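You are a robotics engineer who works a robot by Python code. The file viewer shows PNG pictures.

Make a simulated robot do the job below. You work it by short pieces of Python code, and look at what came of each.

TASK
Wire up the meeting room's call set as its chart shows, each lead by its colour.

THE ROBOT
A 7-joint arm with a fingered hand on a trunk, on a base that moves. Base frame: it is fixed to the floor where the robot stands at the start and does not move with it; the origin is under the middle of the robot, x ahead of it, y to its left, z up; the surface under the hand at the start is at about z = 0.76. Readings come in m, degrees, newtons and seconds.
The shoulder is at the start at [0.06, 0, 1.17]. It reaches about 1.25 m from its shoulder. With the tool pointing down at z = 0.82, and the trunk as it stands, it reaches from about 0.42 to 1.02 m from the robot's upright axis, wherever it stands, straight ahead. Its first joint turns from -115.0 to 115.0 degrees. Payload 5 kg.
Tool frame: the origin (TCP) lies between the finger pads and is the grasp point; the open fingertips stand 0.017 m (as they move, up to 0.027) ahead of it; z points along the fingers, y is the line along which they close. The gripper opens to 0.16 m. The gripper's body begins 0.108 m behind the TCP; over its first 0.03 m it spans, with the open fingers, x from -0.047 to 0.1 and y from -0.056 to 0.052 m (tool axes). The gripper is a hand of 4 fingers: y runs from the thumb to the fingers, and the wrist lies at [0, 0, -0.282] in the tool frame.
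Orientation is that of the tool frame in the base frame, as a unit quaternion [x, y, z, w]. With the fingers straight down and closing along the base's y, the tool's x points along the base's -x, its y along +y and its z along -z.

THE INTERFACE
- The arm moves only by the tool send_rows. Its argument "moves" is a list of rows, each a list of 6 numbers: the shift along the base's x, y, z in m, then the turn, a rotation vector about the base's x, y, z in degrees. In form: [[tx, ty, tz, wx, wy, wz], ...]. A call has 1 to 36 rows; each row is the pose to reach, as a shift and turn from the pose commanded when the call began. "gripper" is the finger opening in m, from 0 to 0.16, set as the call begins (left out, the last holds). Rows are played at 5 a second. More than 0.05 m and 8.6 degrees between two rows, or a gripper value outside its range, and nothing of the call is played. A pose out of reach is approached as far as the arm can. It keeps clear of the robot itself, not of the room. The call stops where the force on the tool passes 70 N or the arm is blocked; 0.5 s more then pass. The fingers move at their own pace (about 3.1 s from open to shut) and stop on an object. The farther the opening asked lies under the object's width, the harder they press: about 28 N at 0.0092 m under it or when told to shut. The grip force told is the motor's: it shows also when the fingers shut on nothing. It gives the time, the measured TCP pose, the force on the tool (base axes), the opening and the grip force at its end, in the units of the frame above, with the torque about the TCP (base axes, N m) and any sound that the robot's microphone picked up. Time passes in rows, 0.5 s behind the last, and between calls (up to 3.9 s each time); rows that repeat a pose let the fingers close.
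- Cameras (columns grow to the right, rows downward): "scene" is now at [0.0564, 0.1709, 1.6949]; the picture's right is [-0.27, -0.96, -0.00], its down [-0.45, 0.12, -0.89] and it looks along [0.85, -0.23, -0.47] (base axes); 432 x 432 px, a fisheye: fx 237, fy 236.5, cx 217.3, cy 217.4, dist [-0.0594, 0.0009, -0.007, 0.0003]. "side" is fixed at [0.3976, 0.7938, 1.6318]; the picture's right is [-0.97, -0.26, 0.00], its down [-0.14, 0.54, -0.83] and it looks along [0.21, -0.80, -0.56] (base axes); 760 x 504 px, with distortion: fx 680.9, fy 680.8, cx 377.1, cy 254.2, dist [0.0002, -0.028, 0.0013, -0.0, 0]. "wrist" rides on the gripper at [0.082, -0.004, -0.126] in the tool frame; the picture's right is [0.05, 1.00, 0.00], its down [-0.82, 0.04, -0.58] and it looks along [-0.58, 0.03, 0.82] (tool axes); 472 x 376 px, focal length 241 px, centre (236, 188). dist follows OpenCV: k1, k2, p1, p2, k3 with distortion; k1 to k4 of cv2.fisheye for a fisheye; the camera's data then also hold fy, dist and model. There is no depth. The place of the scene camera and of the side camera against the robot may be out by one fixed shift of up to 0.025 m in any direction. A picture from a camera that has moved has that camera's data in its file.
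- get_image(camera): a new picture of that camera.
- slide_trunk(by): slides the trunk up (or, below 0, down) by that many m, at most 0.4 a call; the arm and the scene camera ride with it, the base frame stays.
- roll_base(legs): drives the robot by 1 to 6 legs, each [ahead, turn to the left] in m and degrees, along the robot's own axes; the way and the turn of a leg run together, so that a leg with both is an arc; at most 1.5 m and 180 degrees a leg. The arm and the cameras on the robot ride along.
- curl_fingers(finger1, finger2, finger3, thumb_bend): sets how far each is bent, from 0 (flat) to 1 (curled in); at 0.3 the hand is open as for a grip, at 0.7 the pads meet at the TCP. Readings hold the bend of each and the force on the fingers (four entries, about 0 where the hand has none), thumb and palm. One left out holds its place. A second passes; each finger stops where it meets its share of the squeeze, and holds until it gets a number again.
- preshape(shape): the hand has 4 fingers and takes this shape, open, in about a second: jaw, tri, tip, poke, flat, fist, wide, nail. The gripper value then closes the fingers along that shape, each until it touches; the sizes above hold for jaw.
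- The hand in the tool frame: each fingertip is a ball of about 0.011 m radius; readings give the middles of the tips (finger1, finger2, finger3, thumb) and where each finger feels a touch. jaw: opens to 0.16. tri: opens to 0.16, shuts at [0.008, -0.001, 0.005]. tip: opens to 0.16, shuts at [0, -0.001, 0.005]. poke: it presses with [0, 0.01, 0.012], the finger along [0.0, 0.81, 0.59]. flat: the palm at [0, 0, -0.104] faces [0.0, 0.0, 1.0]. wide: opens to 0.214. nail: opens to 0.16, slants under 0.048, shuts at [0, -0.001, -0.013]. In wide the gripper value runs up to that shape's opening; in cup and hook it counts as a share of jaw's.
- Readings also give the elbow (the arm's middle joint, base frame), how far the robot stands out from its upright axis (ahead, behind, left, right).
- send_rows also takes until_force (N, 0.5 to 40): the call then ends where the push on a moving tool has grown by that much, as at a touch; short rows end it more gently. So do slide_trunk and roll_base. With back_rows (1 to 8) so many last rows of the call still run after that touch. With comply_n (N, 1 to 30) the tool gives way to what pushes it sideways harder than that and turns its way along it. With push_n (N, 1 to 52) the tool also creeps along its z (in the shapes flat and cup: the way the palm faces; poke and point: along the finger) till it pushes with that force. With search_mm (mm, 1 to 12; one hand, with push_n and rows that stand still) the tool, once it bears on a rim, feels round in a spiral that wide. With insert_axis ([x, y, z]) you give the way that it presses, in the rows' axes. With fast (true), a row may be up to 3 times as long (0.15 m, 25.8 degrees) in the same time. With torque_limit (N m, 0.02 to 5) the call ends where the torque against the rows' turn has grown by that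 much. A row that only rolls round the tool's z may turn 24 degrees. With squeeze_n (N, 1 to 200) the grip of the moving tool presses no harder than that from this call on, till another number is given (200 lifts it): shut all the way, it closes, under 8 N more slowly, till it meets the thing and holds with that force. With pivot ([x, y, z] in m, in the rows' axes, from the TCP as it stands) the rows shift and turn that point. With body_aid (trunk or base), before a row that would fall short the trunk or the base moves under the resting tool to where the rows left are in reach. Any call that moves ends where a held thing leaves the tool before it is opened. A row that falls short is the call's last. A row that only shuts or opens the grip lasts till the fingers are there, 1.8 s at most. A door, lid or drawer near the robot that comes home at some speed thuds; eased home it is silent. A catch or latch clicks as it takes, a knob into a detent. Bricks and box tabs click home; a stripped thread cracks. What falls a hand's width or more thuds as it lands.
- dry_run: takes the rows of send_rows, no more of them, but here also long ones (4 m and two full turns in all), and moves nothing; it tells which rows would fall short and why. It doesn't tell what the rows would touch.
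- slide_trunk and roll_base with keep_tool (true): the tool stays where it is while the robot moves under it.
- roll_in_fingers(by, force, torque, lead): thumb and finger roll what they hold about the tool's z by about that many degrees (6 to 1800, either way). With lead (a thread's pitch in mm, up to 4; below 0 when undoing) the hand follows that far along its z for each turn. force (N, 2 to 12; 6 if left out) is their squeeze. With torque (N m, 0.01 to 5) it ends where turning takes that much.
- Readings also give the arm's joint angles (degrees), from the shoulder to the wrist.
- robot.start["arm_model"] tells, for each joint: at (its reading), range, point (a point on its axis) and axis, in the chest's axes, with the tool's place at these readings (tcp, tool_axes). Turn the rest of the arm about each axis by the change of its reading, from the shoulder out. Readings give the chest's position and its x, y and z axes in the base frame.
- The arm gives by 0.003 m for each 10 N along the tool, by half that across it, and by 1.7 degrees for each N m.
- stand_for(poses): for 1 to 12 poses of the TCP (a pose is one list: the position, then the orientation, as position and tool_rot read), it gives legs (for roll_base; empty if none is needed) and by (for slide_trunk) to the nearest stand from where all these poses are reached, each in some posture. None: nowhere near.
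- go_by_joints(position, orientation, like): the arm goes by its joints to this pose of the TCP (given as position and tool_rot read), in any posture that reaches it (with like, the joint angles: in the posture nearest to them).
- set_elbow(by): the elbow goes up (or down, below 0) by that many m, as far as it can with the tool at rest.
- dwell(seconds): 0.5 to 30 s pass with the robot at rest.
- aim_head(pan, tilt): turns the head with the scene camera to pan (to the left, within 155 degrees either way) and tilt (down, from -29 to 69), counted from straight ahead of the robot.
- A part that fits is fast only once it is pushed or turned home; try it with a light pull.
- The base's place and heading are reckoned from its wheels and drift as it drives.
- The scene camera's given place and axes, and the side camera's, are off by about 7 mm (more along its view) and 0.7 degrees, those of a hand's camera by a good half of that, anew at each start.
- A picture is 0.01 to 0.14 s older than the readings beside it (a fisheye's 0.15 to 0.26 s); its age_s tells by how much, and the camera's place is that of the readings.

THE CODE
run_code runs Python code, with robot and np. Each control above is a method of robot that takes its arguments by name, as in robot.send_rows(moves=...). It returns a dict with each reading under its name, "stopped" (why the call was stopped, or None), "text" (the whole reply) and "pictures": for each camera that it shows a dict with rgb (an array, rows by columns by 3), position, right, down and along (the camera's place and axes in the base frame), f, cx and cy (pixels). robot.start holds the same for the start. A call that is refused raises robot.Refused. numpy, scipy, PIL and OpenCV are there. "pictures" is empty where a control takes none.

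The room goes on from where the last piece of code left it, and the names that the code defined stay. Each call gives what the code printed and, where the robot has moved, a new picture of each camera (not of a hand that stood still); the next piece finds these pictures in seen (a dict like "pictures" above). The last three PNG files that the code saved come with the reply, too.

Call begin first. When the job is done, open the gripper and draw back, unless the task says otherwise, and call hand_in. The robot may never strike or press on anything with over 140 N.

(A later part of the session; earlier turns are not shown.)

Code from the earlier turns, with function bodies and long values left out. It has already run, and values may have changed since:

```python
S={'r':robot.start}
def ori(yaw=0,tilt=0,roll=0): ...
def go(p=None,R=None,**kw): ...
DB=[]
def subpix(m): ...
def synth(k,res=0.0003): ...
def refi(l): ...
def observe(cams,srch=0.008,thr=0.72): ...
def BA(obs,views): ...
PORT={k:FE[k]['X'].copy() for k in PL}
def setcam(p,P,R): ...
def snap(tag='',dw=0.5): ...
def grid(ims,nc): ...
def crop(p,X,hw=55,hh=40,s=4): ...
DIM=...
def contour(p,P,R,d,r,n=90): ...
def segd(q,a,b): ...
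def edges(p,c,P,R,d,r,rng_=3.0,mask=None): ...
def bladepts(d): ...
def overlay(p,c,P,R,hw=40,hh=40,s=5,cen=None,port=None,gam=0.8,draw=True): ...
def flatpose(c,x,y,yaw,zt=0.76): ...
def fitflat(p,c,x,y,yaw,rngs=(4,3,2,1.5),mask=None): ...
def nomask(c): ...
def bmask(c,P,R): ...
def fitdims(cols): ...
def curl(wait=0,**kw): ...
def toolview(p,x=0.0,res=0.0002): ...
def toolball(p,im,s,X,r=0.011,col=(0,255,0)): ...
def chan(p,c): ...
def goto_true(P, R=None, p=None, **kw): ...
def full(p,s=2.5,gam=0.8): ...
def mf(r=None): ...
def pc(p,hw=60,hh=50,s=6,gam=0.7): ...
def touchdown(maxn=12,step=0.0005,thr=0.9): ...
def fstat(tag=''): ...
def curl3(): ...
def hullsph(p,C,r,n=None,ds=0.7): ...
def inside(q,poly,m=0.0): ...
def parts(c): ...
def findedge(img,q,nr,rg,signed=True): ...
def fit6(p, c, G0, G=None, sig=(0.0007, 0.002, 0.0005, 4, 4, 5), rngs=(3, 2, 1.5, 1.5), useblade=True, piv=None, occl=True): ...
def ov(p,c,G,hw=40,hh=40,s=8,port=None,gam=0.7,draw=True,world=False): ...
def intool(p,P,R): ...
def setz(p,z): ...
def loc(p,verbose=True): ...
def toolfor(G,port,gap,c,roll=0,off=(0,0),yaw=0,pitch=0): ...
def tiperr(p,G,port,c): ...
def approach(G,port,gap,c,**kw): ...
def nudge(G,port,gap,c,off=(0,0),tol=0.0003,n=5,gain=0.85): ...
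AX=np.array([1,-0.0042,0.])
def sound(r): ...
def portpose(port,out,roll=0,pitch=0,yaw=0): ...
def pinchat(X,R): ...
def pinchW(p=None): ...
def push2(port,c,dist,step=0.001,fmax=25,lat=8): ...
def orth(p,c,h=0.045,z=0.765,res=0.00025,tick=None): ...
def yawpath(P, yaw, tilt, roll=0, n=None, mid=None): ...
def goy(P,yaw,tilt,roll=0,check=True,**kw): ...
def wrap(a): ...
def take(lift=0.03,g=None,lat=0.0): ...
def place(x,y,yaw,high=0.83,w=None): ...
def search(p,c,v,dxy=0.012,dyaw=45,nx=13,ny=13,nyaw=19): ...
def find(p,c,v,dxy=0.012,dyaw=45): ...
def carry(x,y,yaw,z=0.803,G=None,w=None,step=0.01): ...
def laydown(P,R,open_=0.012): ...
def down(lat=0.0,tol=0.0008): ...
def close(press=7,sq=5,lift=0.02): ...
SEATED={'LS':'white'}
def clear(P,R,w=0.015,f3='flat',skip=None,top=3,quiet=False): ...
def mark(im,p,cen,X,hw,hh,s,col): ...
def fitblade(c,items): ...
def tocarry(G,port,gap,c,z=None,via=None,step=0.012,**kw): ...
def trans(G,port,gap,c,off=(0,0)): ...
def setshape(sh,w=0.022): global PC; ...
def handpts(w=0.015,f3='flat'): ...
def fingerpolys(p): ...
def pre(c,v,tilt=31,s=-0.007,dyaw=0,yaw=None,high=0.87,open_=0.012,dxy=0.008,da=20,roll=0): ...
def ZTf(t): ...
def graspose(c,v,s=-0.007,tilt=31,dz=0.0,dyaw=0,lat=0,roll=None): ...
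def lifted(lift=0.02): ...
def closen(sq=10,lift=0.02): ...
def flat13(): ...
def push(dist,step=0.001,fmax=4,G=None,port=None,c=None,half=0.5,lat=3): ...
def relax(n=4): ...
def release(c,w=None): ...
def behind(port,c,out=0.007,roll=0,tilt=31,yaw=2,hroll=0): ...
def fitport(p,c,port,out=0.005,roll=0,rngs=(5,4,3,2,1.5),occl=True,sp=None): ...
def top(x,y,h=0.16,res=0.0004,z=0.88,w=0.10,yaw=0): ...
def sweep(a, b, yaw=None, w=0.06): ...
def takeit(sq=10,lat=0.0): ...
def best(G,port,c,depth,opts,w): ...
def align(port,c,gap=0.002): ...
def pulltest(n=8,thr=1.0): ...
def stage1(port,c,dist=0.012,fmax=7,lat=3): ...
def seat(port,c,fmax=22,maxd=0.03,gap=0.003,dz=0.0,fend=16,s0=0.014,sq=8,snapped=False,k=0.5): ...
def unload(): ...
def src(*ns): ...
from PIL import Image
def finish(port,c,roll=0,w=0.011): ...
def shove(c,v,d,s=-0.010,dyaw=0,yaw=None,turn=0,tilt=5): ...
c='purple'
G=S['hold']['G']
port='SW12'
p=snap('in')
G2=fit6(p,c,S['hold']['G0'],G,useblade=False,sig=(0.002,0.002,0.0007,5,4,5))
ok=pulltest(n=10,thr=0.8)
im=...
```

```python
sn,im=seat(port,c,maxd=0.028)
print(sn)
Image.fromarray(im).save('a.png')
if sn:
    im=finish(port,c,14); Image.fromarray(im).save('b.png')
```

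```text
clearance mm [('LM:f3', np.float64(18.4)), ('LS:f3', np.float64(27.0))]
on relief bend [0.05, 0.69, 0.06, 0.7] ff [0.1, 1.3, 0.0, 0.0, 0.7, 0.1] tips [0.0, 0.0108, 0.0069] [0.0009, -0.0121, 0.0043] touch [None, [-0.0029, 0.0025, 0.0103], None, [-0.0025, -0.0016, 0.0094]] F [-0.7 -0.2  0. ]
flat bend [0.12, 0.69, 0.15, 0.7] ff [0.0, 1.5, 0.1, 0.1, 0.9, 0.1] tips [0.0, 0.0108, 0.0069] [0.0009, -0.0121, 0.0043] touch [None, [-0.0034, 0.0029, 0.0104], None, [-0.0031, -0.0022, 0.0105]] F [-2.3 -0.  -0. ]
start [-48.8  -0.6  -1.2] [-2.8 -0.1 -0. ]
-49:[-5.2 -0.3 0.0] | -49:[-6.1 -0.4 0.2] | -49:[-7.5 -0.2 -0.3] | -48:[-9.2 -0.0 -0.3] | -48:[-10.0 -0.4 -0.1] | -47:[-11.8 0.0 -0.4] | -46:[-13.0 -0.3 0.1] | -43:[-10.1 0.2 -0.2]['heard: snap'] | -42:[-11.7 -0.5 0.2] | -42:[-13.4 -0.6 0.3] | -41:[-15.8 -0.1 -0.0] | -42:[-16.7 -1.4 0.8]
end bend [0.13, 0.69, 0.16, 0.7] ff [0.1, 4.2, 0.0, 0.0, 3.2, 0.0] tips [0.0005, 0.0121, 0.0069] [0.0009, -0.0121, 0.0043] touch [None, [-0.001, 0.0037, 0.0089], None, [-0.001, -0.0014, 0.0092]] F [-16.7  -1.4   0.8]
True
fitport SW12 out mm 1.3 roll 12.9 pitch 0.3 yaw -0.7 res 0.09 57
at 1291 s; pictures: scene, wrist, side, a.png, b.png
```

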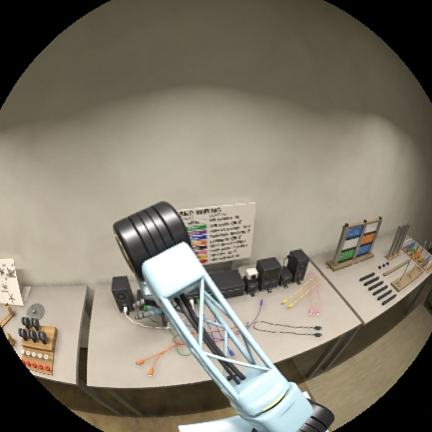

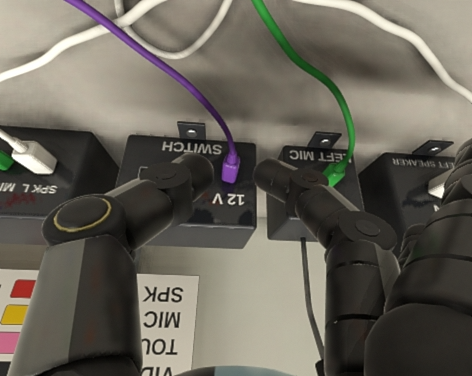

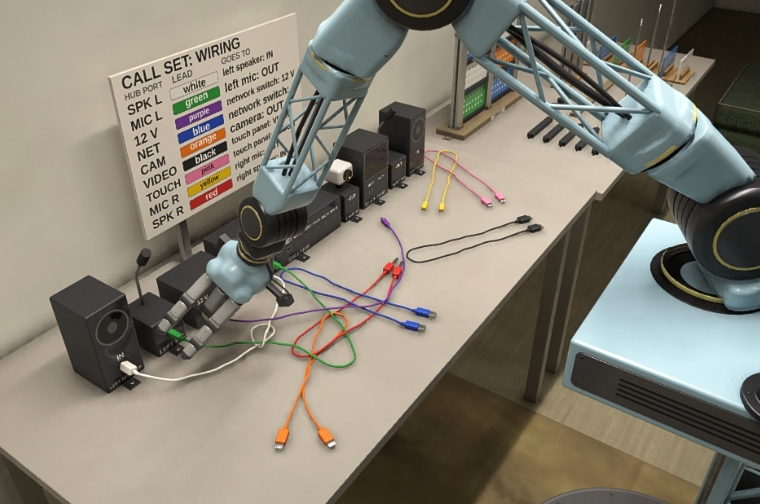

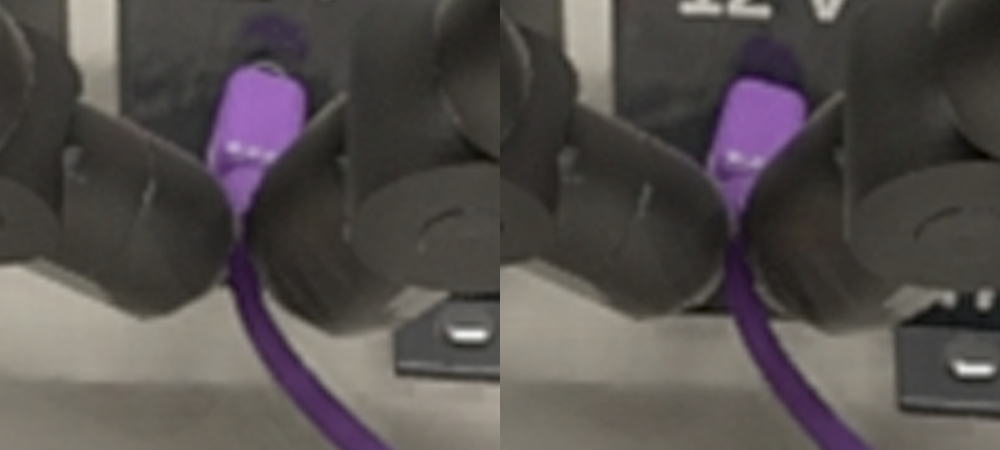

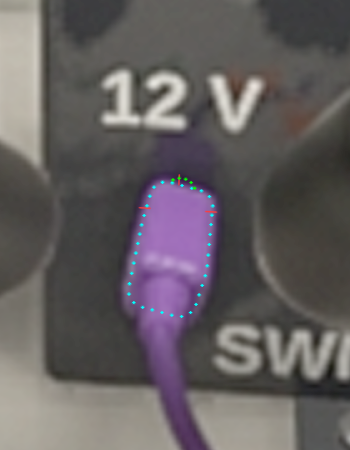

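```python
ROLL={'LS':0,'LM':0,'H2':17,'H1':-4.5,'SW12':13}
def check(ports,l=None,tilt=-12,z=0.865,n=0.79):
    l=np.mean([PORT[k][1] for k in ports]) if l is None else l
    R=ori(0,tilt,0); P=np.array([n,l,z])
    if S['cmd'][0][2]<0.86: go(S['cmd'][0]+[-0.02 if S['cmd'][0][0]>0.76 else 0,0,0.86-S['cmd'][0][2]],step=0.015,quiet=True)
    if clear(P,R,0.08,f3='loose',quiet=True)<8: raise Exception('no room')
    goy(P,0,tilt,0,quiet=True,gripper=0.08,hold=1); p=snap('check'); loc(p); ims=[]
    for k in ports:
        b=fitport(p,SEATED[k],k,0.0,ROLL.get(k,0),rngs=(3,2,1.5)); ims.append(ov(p,SEATED[k],portpose(k,0,*b[1:]),30,40,7,world=True,gam=0.6))
    return np.hstack(ims)
im=check(['SW12','LM'],l=0.235,n=0.78); Image.fromarray(im).save('a.png')
p,o=top(0.72,-0.22); Image.fromarray(o).save('b.png')
v2,e,n=find(p,'purple',(0.797,-0.275,-10),0.02); print(v2,e,n)
```

```text
loc 7 shift [0.15 0.36 0.37] res 0.05 ['L_LM', 'L_SW12', 'L_SW1', 'L_SW2', 'N1_-1', 'N2_-1', 'N2_1']
fitport SW12 out mm 0.7 roll 12.9 pitch -0.3 yaw -0.5 res 0.18 60
fitport LM out mm 0.5 roll -7.7 pitch -0.2 yaw 0.6 res 0.15 62
[  0.7957  -0.2783 -30.0214] 0.1861900281726692 80
at 1298 s; pictures: scene, wrist, side, a.png, b.png
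```

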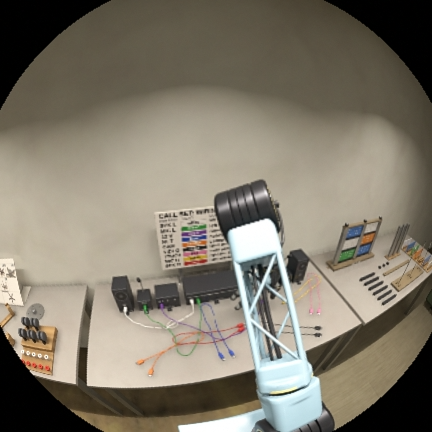

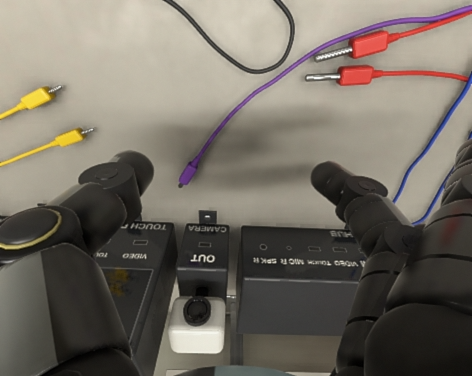

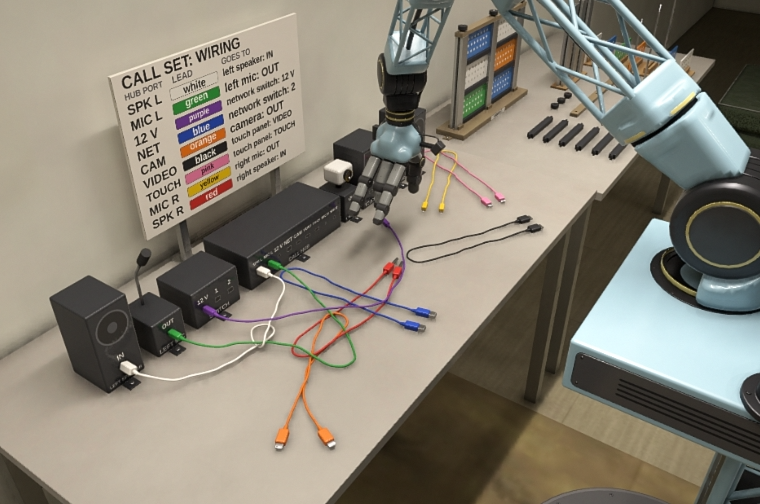

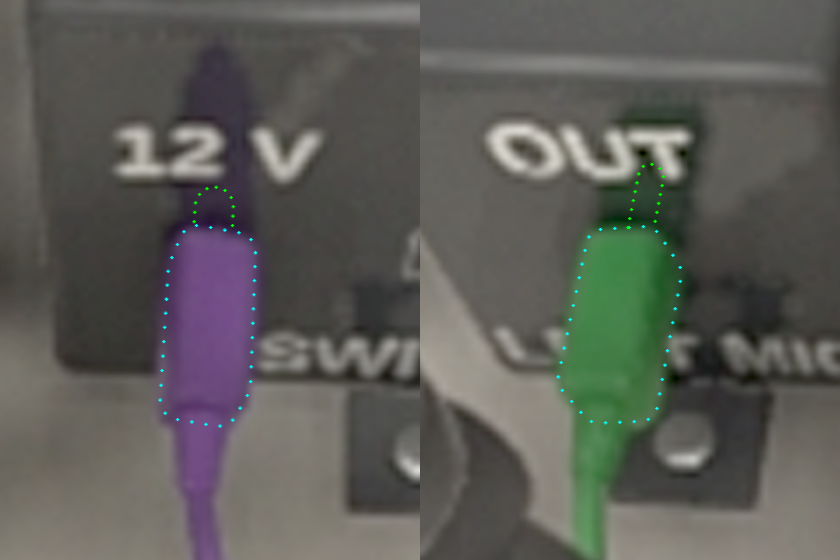

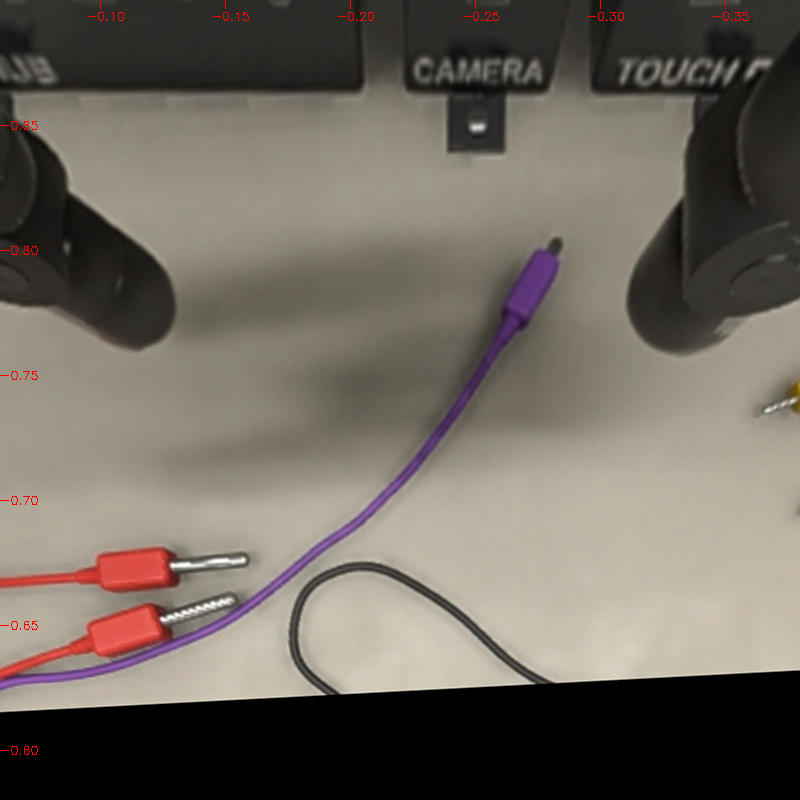

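```python
v3,im=shove(c,v2,(-0.012,0.07),s=-0.010,dyaw=27)
Image.fromarray(im).save('a.png')
```

```text
pre [  0.7968  -0.2786 -30.4866] 0.24 80 w 0.0223
clearance mm [('HUB:f3', np.float64(35.5)), ('CAMhead:f3', np.float64(45.6))]
touchdown 4 [ 0.7815 -0.2708  0.7785] [-0.33  0.02  2.06] [0.0, 0.0, 0.1, 0.1, 1.9, 0.0] [None, None, None, [0.008, -0.0267, 0.0186]]
 t 1312.6 stop stopped in row 12: the held thing left the tool; the commanded pose is now the measured one p [ 0.7739 -0.2245  0.781 ] ytr [-3.6  4.9  0.1] F [0.2 0.2 0.2] M [ 0.02 -0.   -0.02] w 0.015 gf 0.0
[0.2 0.2 0.2] stopped in row 12: the held thing left the tool; the commanded pose is now the measured one
now [  0.775   -0.2236 -36.5812] 0.49 42
at 1315 s; pictures: scene, wrist, side, a.png
```

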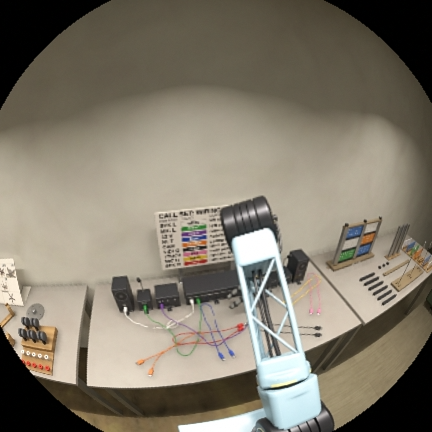

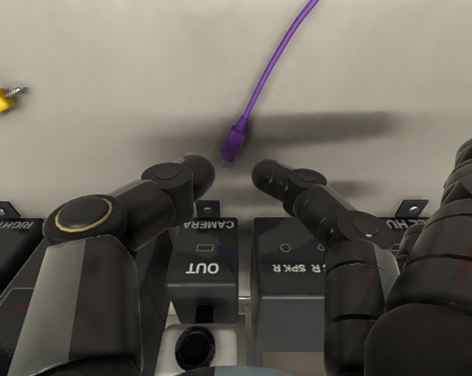

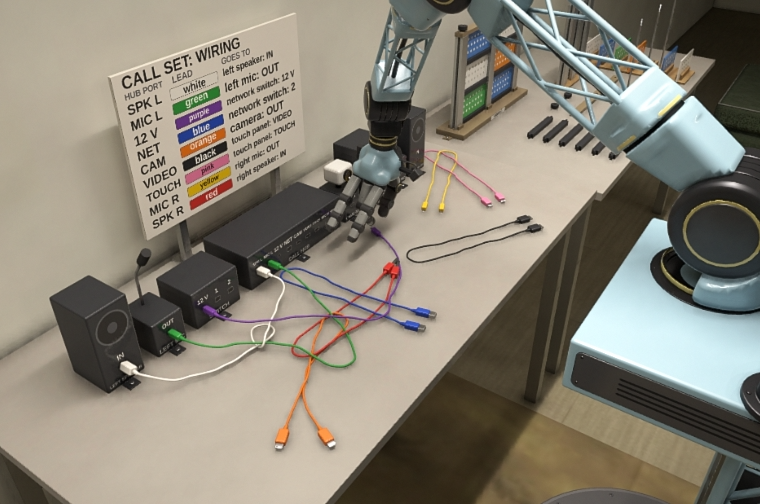

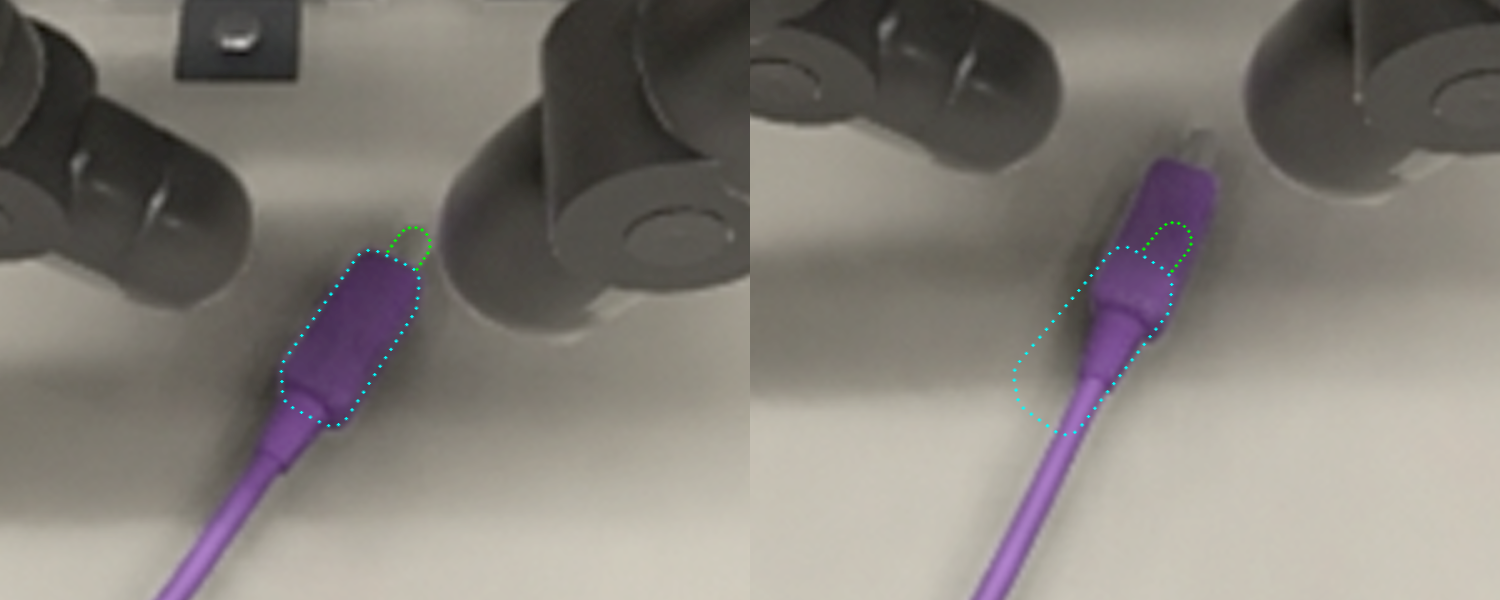

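```python
p=DB[-1]
v3,e,n=find(p,c,(0.79,-0.228,-22),0.012,25); print(v3,e,n)
go(S['cmd'][0]+[-0.03,0,0.05],step=0.02,quiet=True)
setshape('nail',0.022); S['roll']=3.2
P,R=graspose(c,v3,-0.003,11,0,3); clear(P,R,0.022,f3='loose'); clear(P,R,0.022)
Image.fromarray(ov(p,c,flatpose(c,*v3),75,60,5,world=True)).save('a.png')
```

```text
[  0.7919  -0.2304 -24.1576] 0.15367277922310885 80
clearance mm [('HUB:f3', np.float64(11.4)), ('CAM:f3', np.float64(64.1)), ('CAMhead:f3', np.float64(64.3))]
clearance mm [('HUB:f3', np.float64(11.4)), ('CAM:f3', np.float64(64.1)), ('CAMhead:f3', np.float64(64.3))]
at 1322 s; pictures: scene, wrist, side, a.png
```

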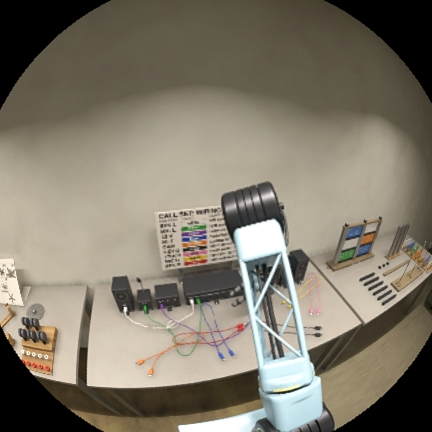

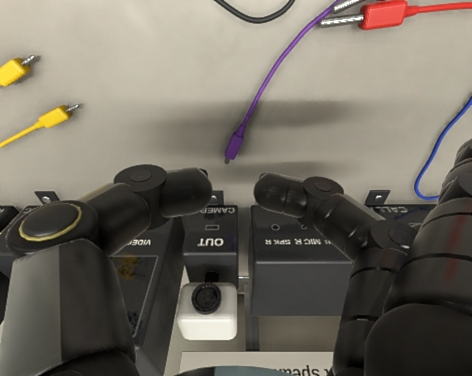

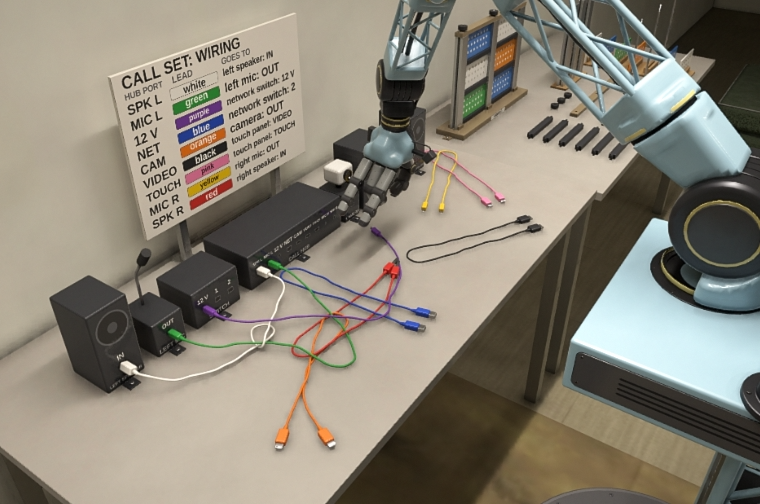

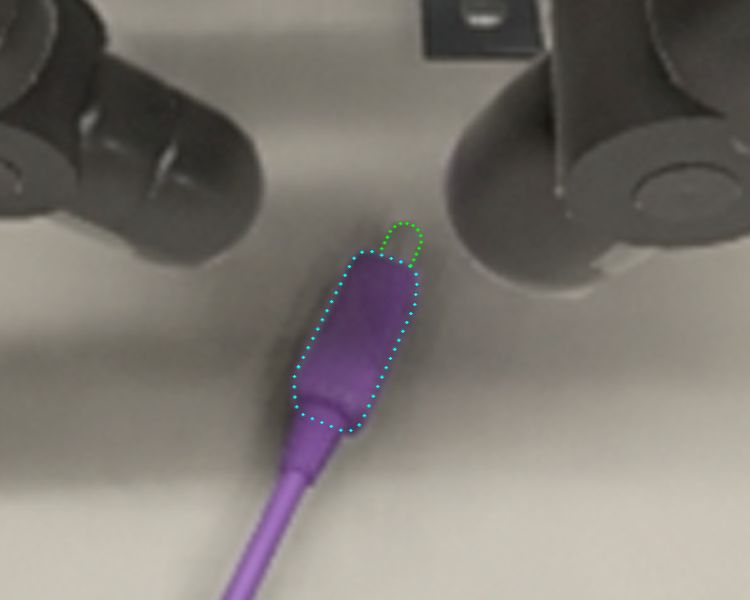

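```python
im=pre(c,v3,tilt=11,s=-0.003,open_=0.011,roll=3.2,dyaw=3)
im=takeit(10); Image.fromarray(im).save('b.png')
G=S['hold']['G']
print('H3'); best(G,'H3',c,0.005,[(0,0,0),(3,0,0),(0,0,15),(0,0,22),(2,0,22),(0,0,26)],0.011)
```

```text
pre [  0.7922  -0.2306 -22.6096] 0.26 72 w 0.0224
clearance mm [('HUB:f3', np.float64(14.2)), ('CAMhead:f3', np.float64(65.1))]
touchdown 4 [ 0.7702 -0.221   0.7611] [-0.1  -0.22  1.23] [0.1, 0.0, 0.0, 0.0, 1.3, 0.0] [None, None, None, [0.0082, -0.0221, -0.0025]]
down [  0.7908  -0.2311 -25.4416] 0.26 56 s -2.0 lat -1.0 h 7.5
touchdown 1 [ 0.7738 -0.2201  0.7611] [-0.16  0.01  2.03] [0.0, 0.0, 0.0, 0.0, 2.5, 0.0] [None, None, None, [0.0079, -0.0209, -0.0017]]
down [  0.7921  -0.2313 -24.7526] 0.3 61 s -3.3 lat 1.0 h 7.5
closed bend [0.12, 0.74, 0.26, 0.58] ff [4.3, 7.5, 0.0, 0.0, 7.4, 0.0] tips [-0.0004, 0.0119, -0.0117] [0.0003, -0.0181, -0.0146] touch [[0.032, 0.1107, 0.0041], [0.0, 0.0046, -0.0123], None, [-0.0003, -0.0081, -0.0123]] F [-0.1  2.   4.2]
lift bend [0.16, 0.74, 0.27, 0.58] ff [0.0, 7.4, 0.1, 0.0, 7.4, 0.1] tips [-0.0004, 0.0119, -0.0117] [0.0003, -0.0181, -0.0146] touch [None, [0.0005, 0.0037, -0.0116], None, [-0.0004, -0.0085, -0.0131]] F [ 0.3 -0.1 -0.5]
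fit6 d(mm) [0.1  0.21 0.01] rot(r,p,y) [-0.9 -1.5  2.3] res 0.16 n 37 19
balls from rear centre (mm) [ 2.9 12.7  7. ] [  3.8 -17.4   7.8] hand vs plug ytr [2.7 9.5 3.8]
flat bend [0.07, 0.74, 0.0, 0.58] ff [0.0, 7.5, 0.1, 0.1, 7.5, 0.1] tips [-0.0004, 0.0119, -0.0117] [0.0003, -0.0181, -0.0146] touch [None, [0.0002, 0.004, -0.0124], None, [-0.0002, -0.0081, -0.0134]] F [-0.1 -0.1 -0.4]
H3
(0, 0, 0) clearance mm [('SW:f3', np.float64(-7.0)), ('plugH2:f2', np.float64(-5.1))]
(3, 0, 0) clearance mm [('plugH2:f2', np.float64(-4.0)), ('SW:f3', np.float64(-0.4))]
(0, 0, 15) clearance mm [('SW:f3', np.float64(-0.3)), ('plugH2:f2', np.float64(1.5))]
(0, 0, 22) clearance mm [('plugH2:f2', np.float64(4.3)), ('relH2:f2', np.float64(8.8))]
(2, 0, 22) clearance mm [('plugH2:f2', np.float64(5.2)), ('relH2:f2', np.float64(9.7))]
(0, 0, 26) clearance mm [('plugH2:f2', np.float64(5.9)), ('relH2:f2', np.float64(10.4))]
at 1350 s; pictures: scene, wrist, side, b.png
```

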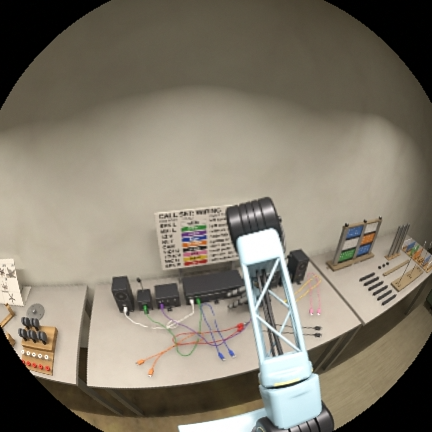

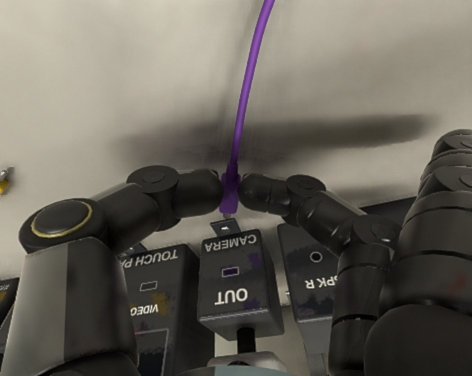

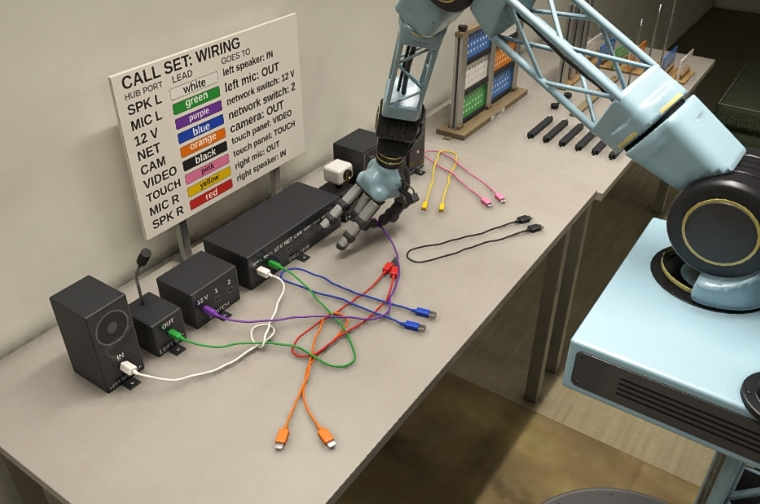

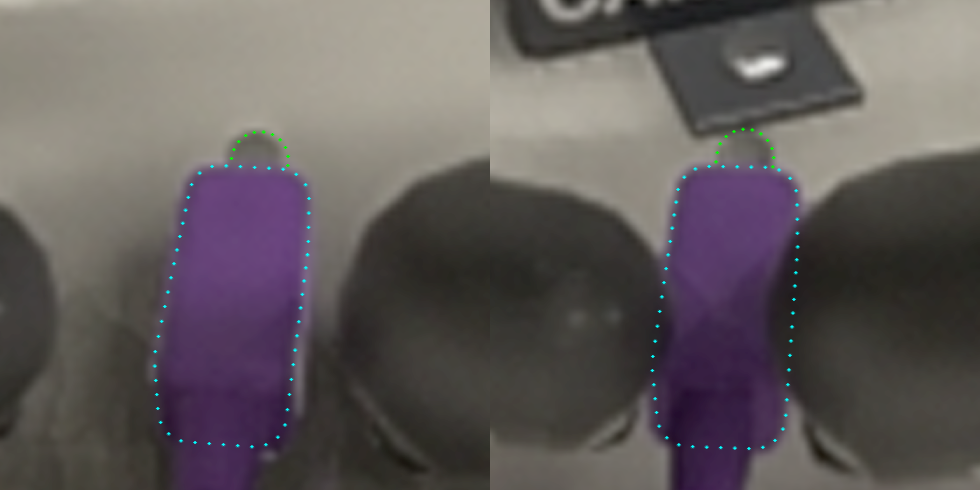

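```python
port='H3'
go(S['cmd'][0]+[-0.03,0,0.05],step=0.01,quiet=True)
p=tocarry(G,port,0.07,c,z=0.90,via=[(0.74,-0.15,0.95),(0.75,-0.03,0.95)],yaw=0.5,pitch=0,roll=24)
im=align(port,c); Image.fromarray(im).save('a.png')
```

```text
carried bend [0.08, 0.74, 0.0, 0.58] ff [0.0, 7.5, 0.1, 0.1, 7.5, 0.0] tips [-0.0004, 0.0119, -0.0117] [0.0003, -0.0181, -0.0146] touch [None, [0.0002, 0.0043, -0.0115], None, [0.0002, -0.0082, -0.0125]] F [-0.3  0.2 -0.8]
loc 8 shift [ 0.4  -0.06  0.33] res 0.05 ['L_H1', 'L_H2', 'H3', 'L_H3', 'L_H4', 'H5', 'L_H5', 'N3_1']
fit6 d(mm) [0.29 0.42 0.08] rot(r,p,y) [ 0.2 -1.   1.8] res 0.2 n 32 17
tip-port mm [-70.4    0.83  -0.39] ypr [-0.1 -0.5 24.9]
tip-port mm [-15.37   1.19   0.63] ypr [-0.1 -0.5 25. ]
tip-port mm [-5.11 -0.42 -0.81] ypr [-0.1 -0.5 25. ]
tip-port mm [-1.93 -0.23  0.02] ypr [-0.1 -0.5 25. ]
at 1369 s; pictures: scene, wrist, side, a.png
```

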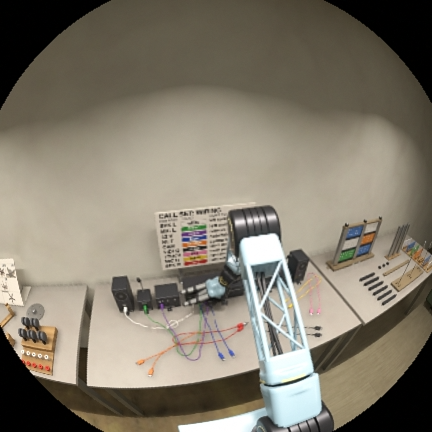

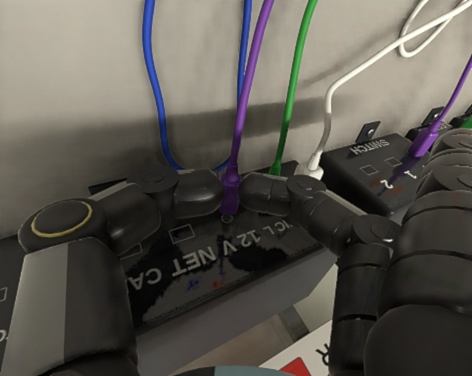

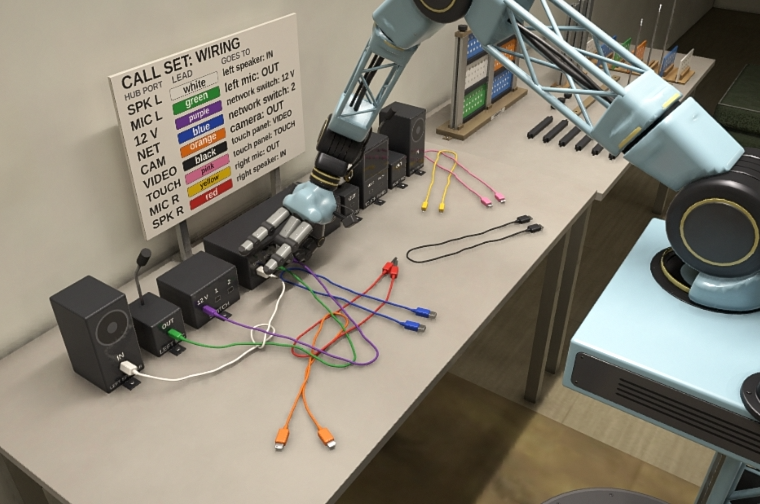

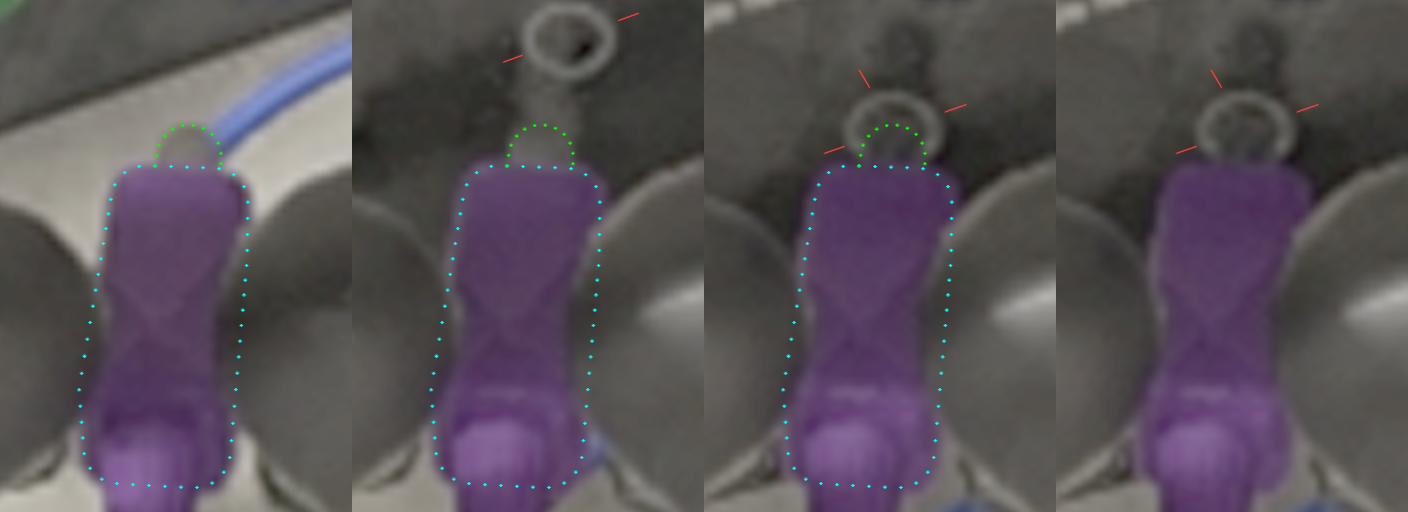

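```python
e,im=stage1(port,c,0.011,fmax=6.0)
Image.fromarray(im).save('a.png')
ok=pulltest(n=10,thr=0.8); print(ok)
if ok and e[0]>0.003:
    release(c,DIM[c][1]+0.007)
    im=behind(port,c,0.005,roll=25); Image.fromarray(im).save('b.png')
```

```text
-0.8:[0.2 -0.0 -0.1] f2 7.5 th 7.5 | -0.9:[0.1 -0.3 0.1] f2 7.5 th 7.5 | -0.3:[0.2 0.5 0.2] f2 7.6 th 7.5 | 1.9:[-1.2 0.2 -0.3] f2 7.5 th 7.7 | 2.1:[-1.9 0.2 0.3] f2 7.7 th 7.6 | 2.1:[-2.0 -0.4 0.1] f2 7.7 th 7.7 | 2.6:[-2.6 0.2 0.4] f2 7.9 th 7.6 | 4.1:[-4.2 -0.2 0.7] f2 8.2 th 8.0 | 3.4:[-5.2 -0.3 0.7] f2 8.5 th 7.9 | 4.8:[-5.9 -0.0 1.1] f2 8.7 th 8.2 | 5.2:[-6.4 -0.8 1.0] f2 8.6 th 8.5
tip-port mm [ 5.29 -0.51 -0.08] ypr [-0.2 -0.4 25. ]
 bend [0.08, 0.74, 0.0, 0.58] ff [0.0, 8.7, 0.0, 0.0, 8.4, 0.1] tips [-0.0004, 0.0119, -0.0117] [0.0003, -0.0181, -0.0146] touch [None, [-0.0005, 0.0046, -0.012], None, [-0.0001, -0.0083, -0.0131]] F [-6.6 -0.4  0.9]
pull [np.float64(-6.5), np.float64(-4.3), np.float64(-1.8), np.float64(-1.8), np.float64(2.1)]
True
open bend [0.03, 0.71, 0.0, 0.56] ff [0.1, 0.0, 0.0, 0.1, 0.1, 0.0] tips [-0.0001, 0.0193, -0.0118] [-0.0002, -0.021, -0.0142] touch None F [ 0.   0.1 -0.2]
loc 9 shift [ 0.17 -0.02  0.02] res 0.06 ['L_SW2', 'L_H2', 'L_H3', 'H6', 'H7', 'N2_-1', 'N2_1', 'N3_-1', 'N3_1']
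fitport H3 out mm 5.3 roll 28.8 pitch -2.3 yaw 1.2 res 0.05 54
at 1400 s; pictures: scene, wrist, side, a.png, b.png
```

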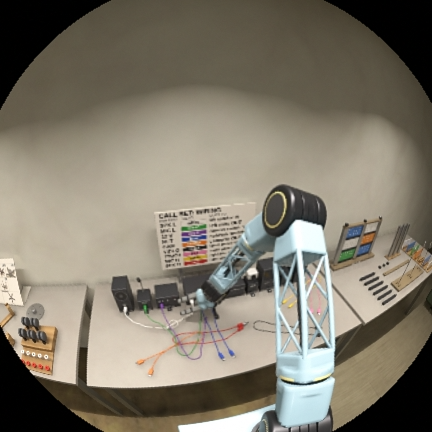

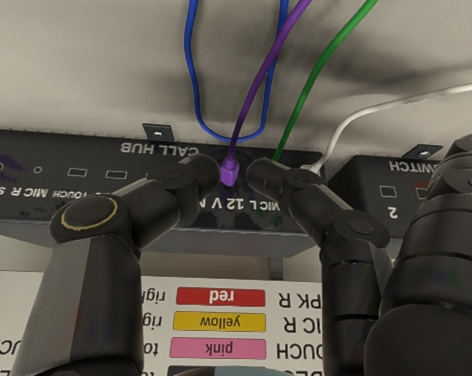

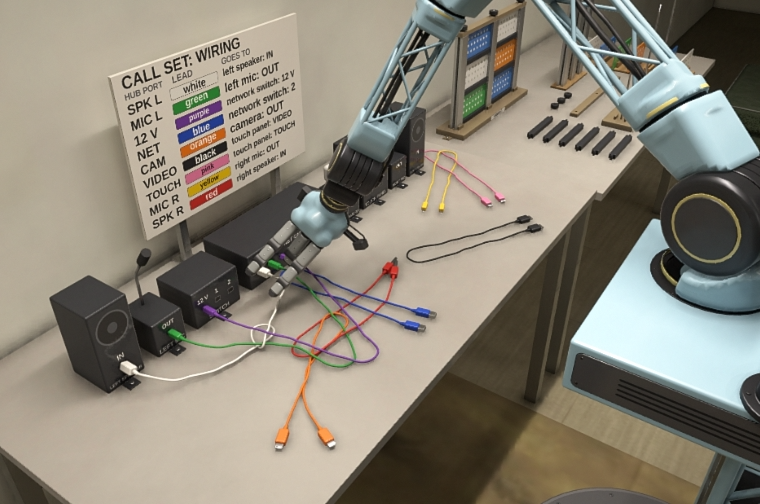

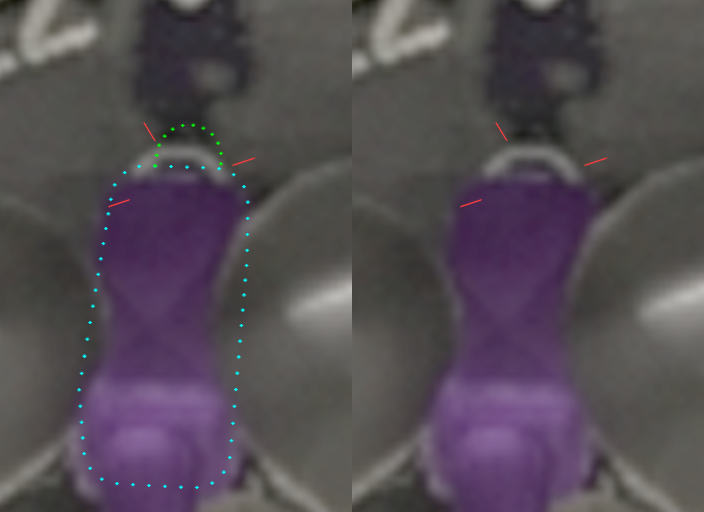

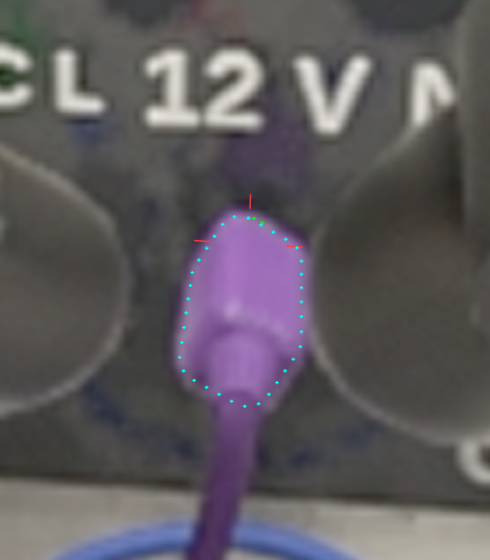

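```python
sn,im=seat(port,c,maxd=0.028)
print(sn)
Image.fromarray(im).save('a.png')
if sn:
    im=finish(port,c,28); ROLL['H3']=28
    im=check(['H1','H2','H3'],l=0.035); Image.fromarray(im).save('b.png')
    p,o=top(0.55,-0.02,h=0.16); Image.fromarray(o).save('c.png')
```

```text
clearance mm [('relH2:f2', np.float64(0.3)), ('plugH2:f2', np.float64(6.8))]
on relief bend [0.14, 0.7, 0.14, 0.7] ff [0.0, 2.5, 0.0, 0.0, 2.4, 0.0] tips [-0.0007, 0.0108, 0.0067] [0.0003, -0.0138, 0.0036] touch [None, [-0.0032, 0.0019, 0.0066], None, [-0.0028, -0.0043, 0.0064]] F [-0.3  0.   0. ]
flat bend [0.0, 0.7, 0.02, 0.7] ff [0.0, 2.6, 0.1, 0.0, 3.0, 0.1] tips [-0.0007, 0.0108, 0.0067] [0.0001, -0.0139, 0.0048] touch [None, [-0.0025, 0.0024, 0.0074], None, [-0.0028, -0.0044, 0.007]] F [-1.5  0.2 -0.1]
start [-47.3  -0.4   0.9] [-1.3  0.1 -0.4]
-47:[-3.2 -0.1 0.1] | -47:[-5.7 -0.2 0.3] | -47:[-7.9 0.0 -0.1] | -46:[-8.8 0.0 -0.0] | -46:[-10.7 0.0 0.4] | -45:[-11.1 0.0 0.2] | -42:[-8.1 -0.1 -0.2] | -43:[-9.2 -0.4 0.1]['heard: snap'] | -43:[-8.7 -0.1 0.0] | -42:[-9.1 0.1 -0.2] | -41:[-11.3 -0.6 0.0] | -40:[-12.7 -0.5 0.9] | -40:[-13.9 -1.5 0.7] | -40:[-15.6 -0.2 0.2] | -38:[-15.3 0.2 0.1] | -37:[-15.8 0.6 0.2] | -37:[-16.0 0.3 -0.2] | -36:[-19.2 -1.1 0.3]
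end bend [0.0, 0.7, 0.0, 0.7] ff [0.0, 9.0, 0.0, 0.1, 11.3, 0.0] tips [0.0001, 0.0115, 0.0071] [0.0001, -0.0139, 0.0048] touch [None, [-0.0021, 0.0043, 0.0072], None, [-0.0049, -0.0058, 0.0064]] F [-19.2  -1.1   0.3]
True
fitport H3 out mm -0.2 roll 27.6 pitch -1.2 yaw 0.3 res 0.07 57
loc 4 shift [ 0.    0.15 -0.07] res 0.05 ['L_H2', 'L_H3', 'L_H4', 'L_H5']
fitport H1 out mm 0.2 roll -1.3 pitch 0.2 yaw 0.3 res 0.1 75
fitport H2 out mm 0.8 roll 13.2 pitch -0.0 yaw -1.1 res 0.16 63
fitport H3 out mm 0.1 roll 27.8 pitch -0.3 yaw 0.6 res 0.14 60
at 1443 s; pictures: scene, wrist, side, a.png, b.png, c.png
```

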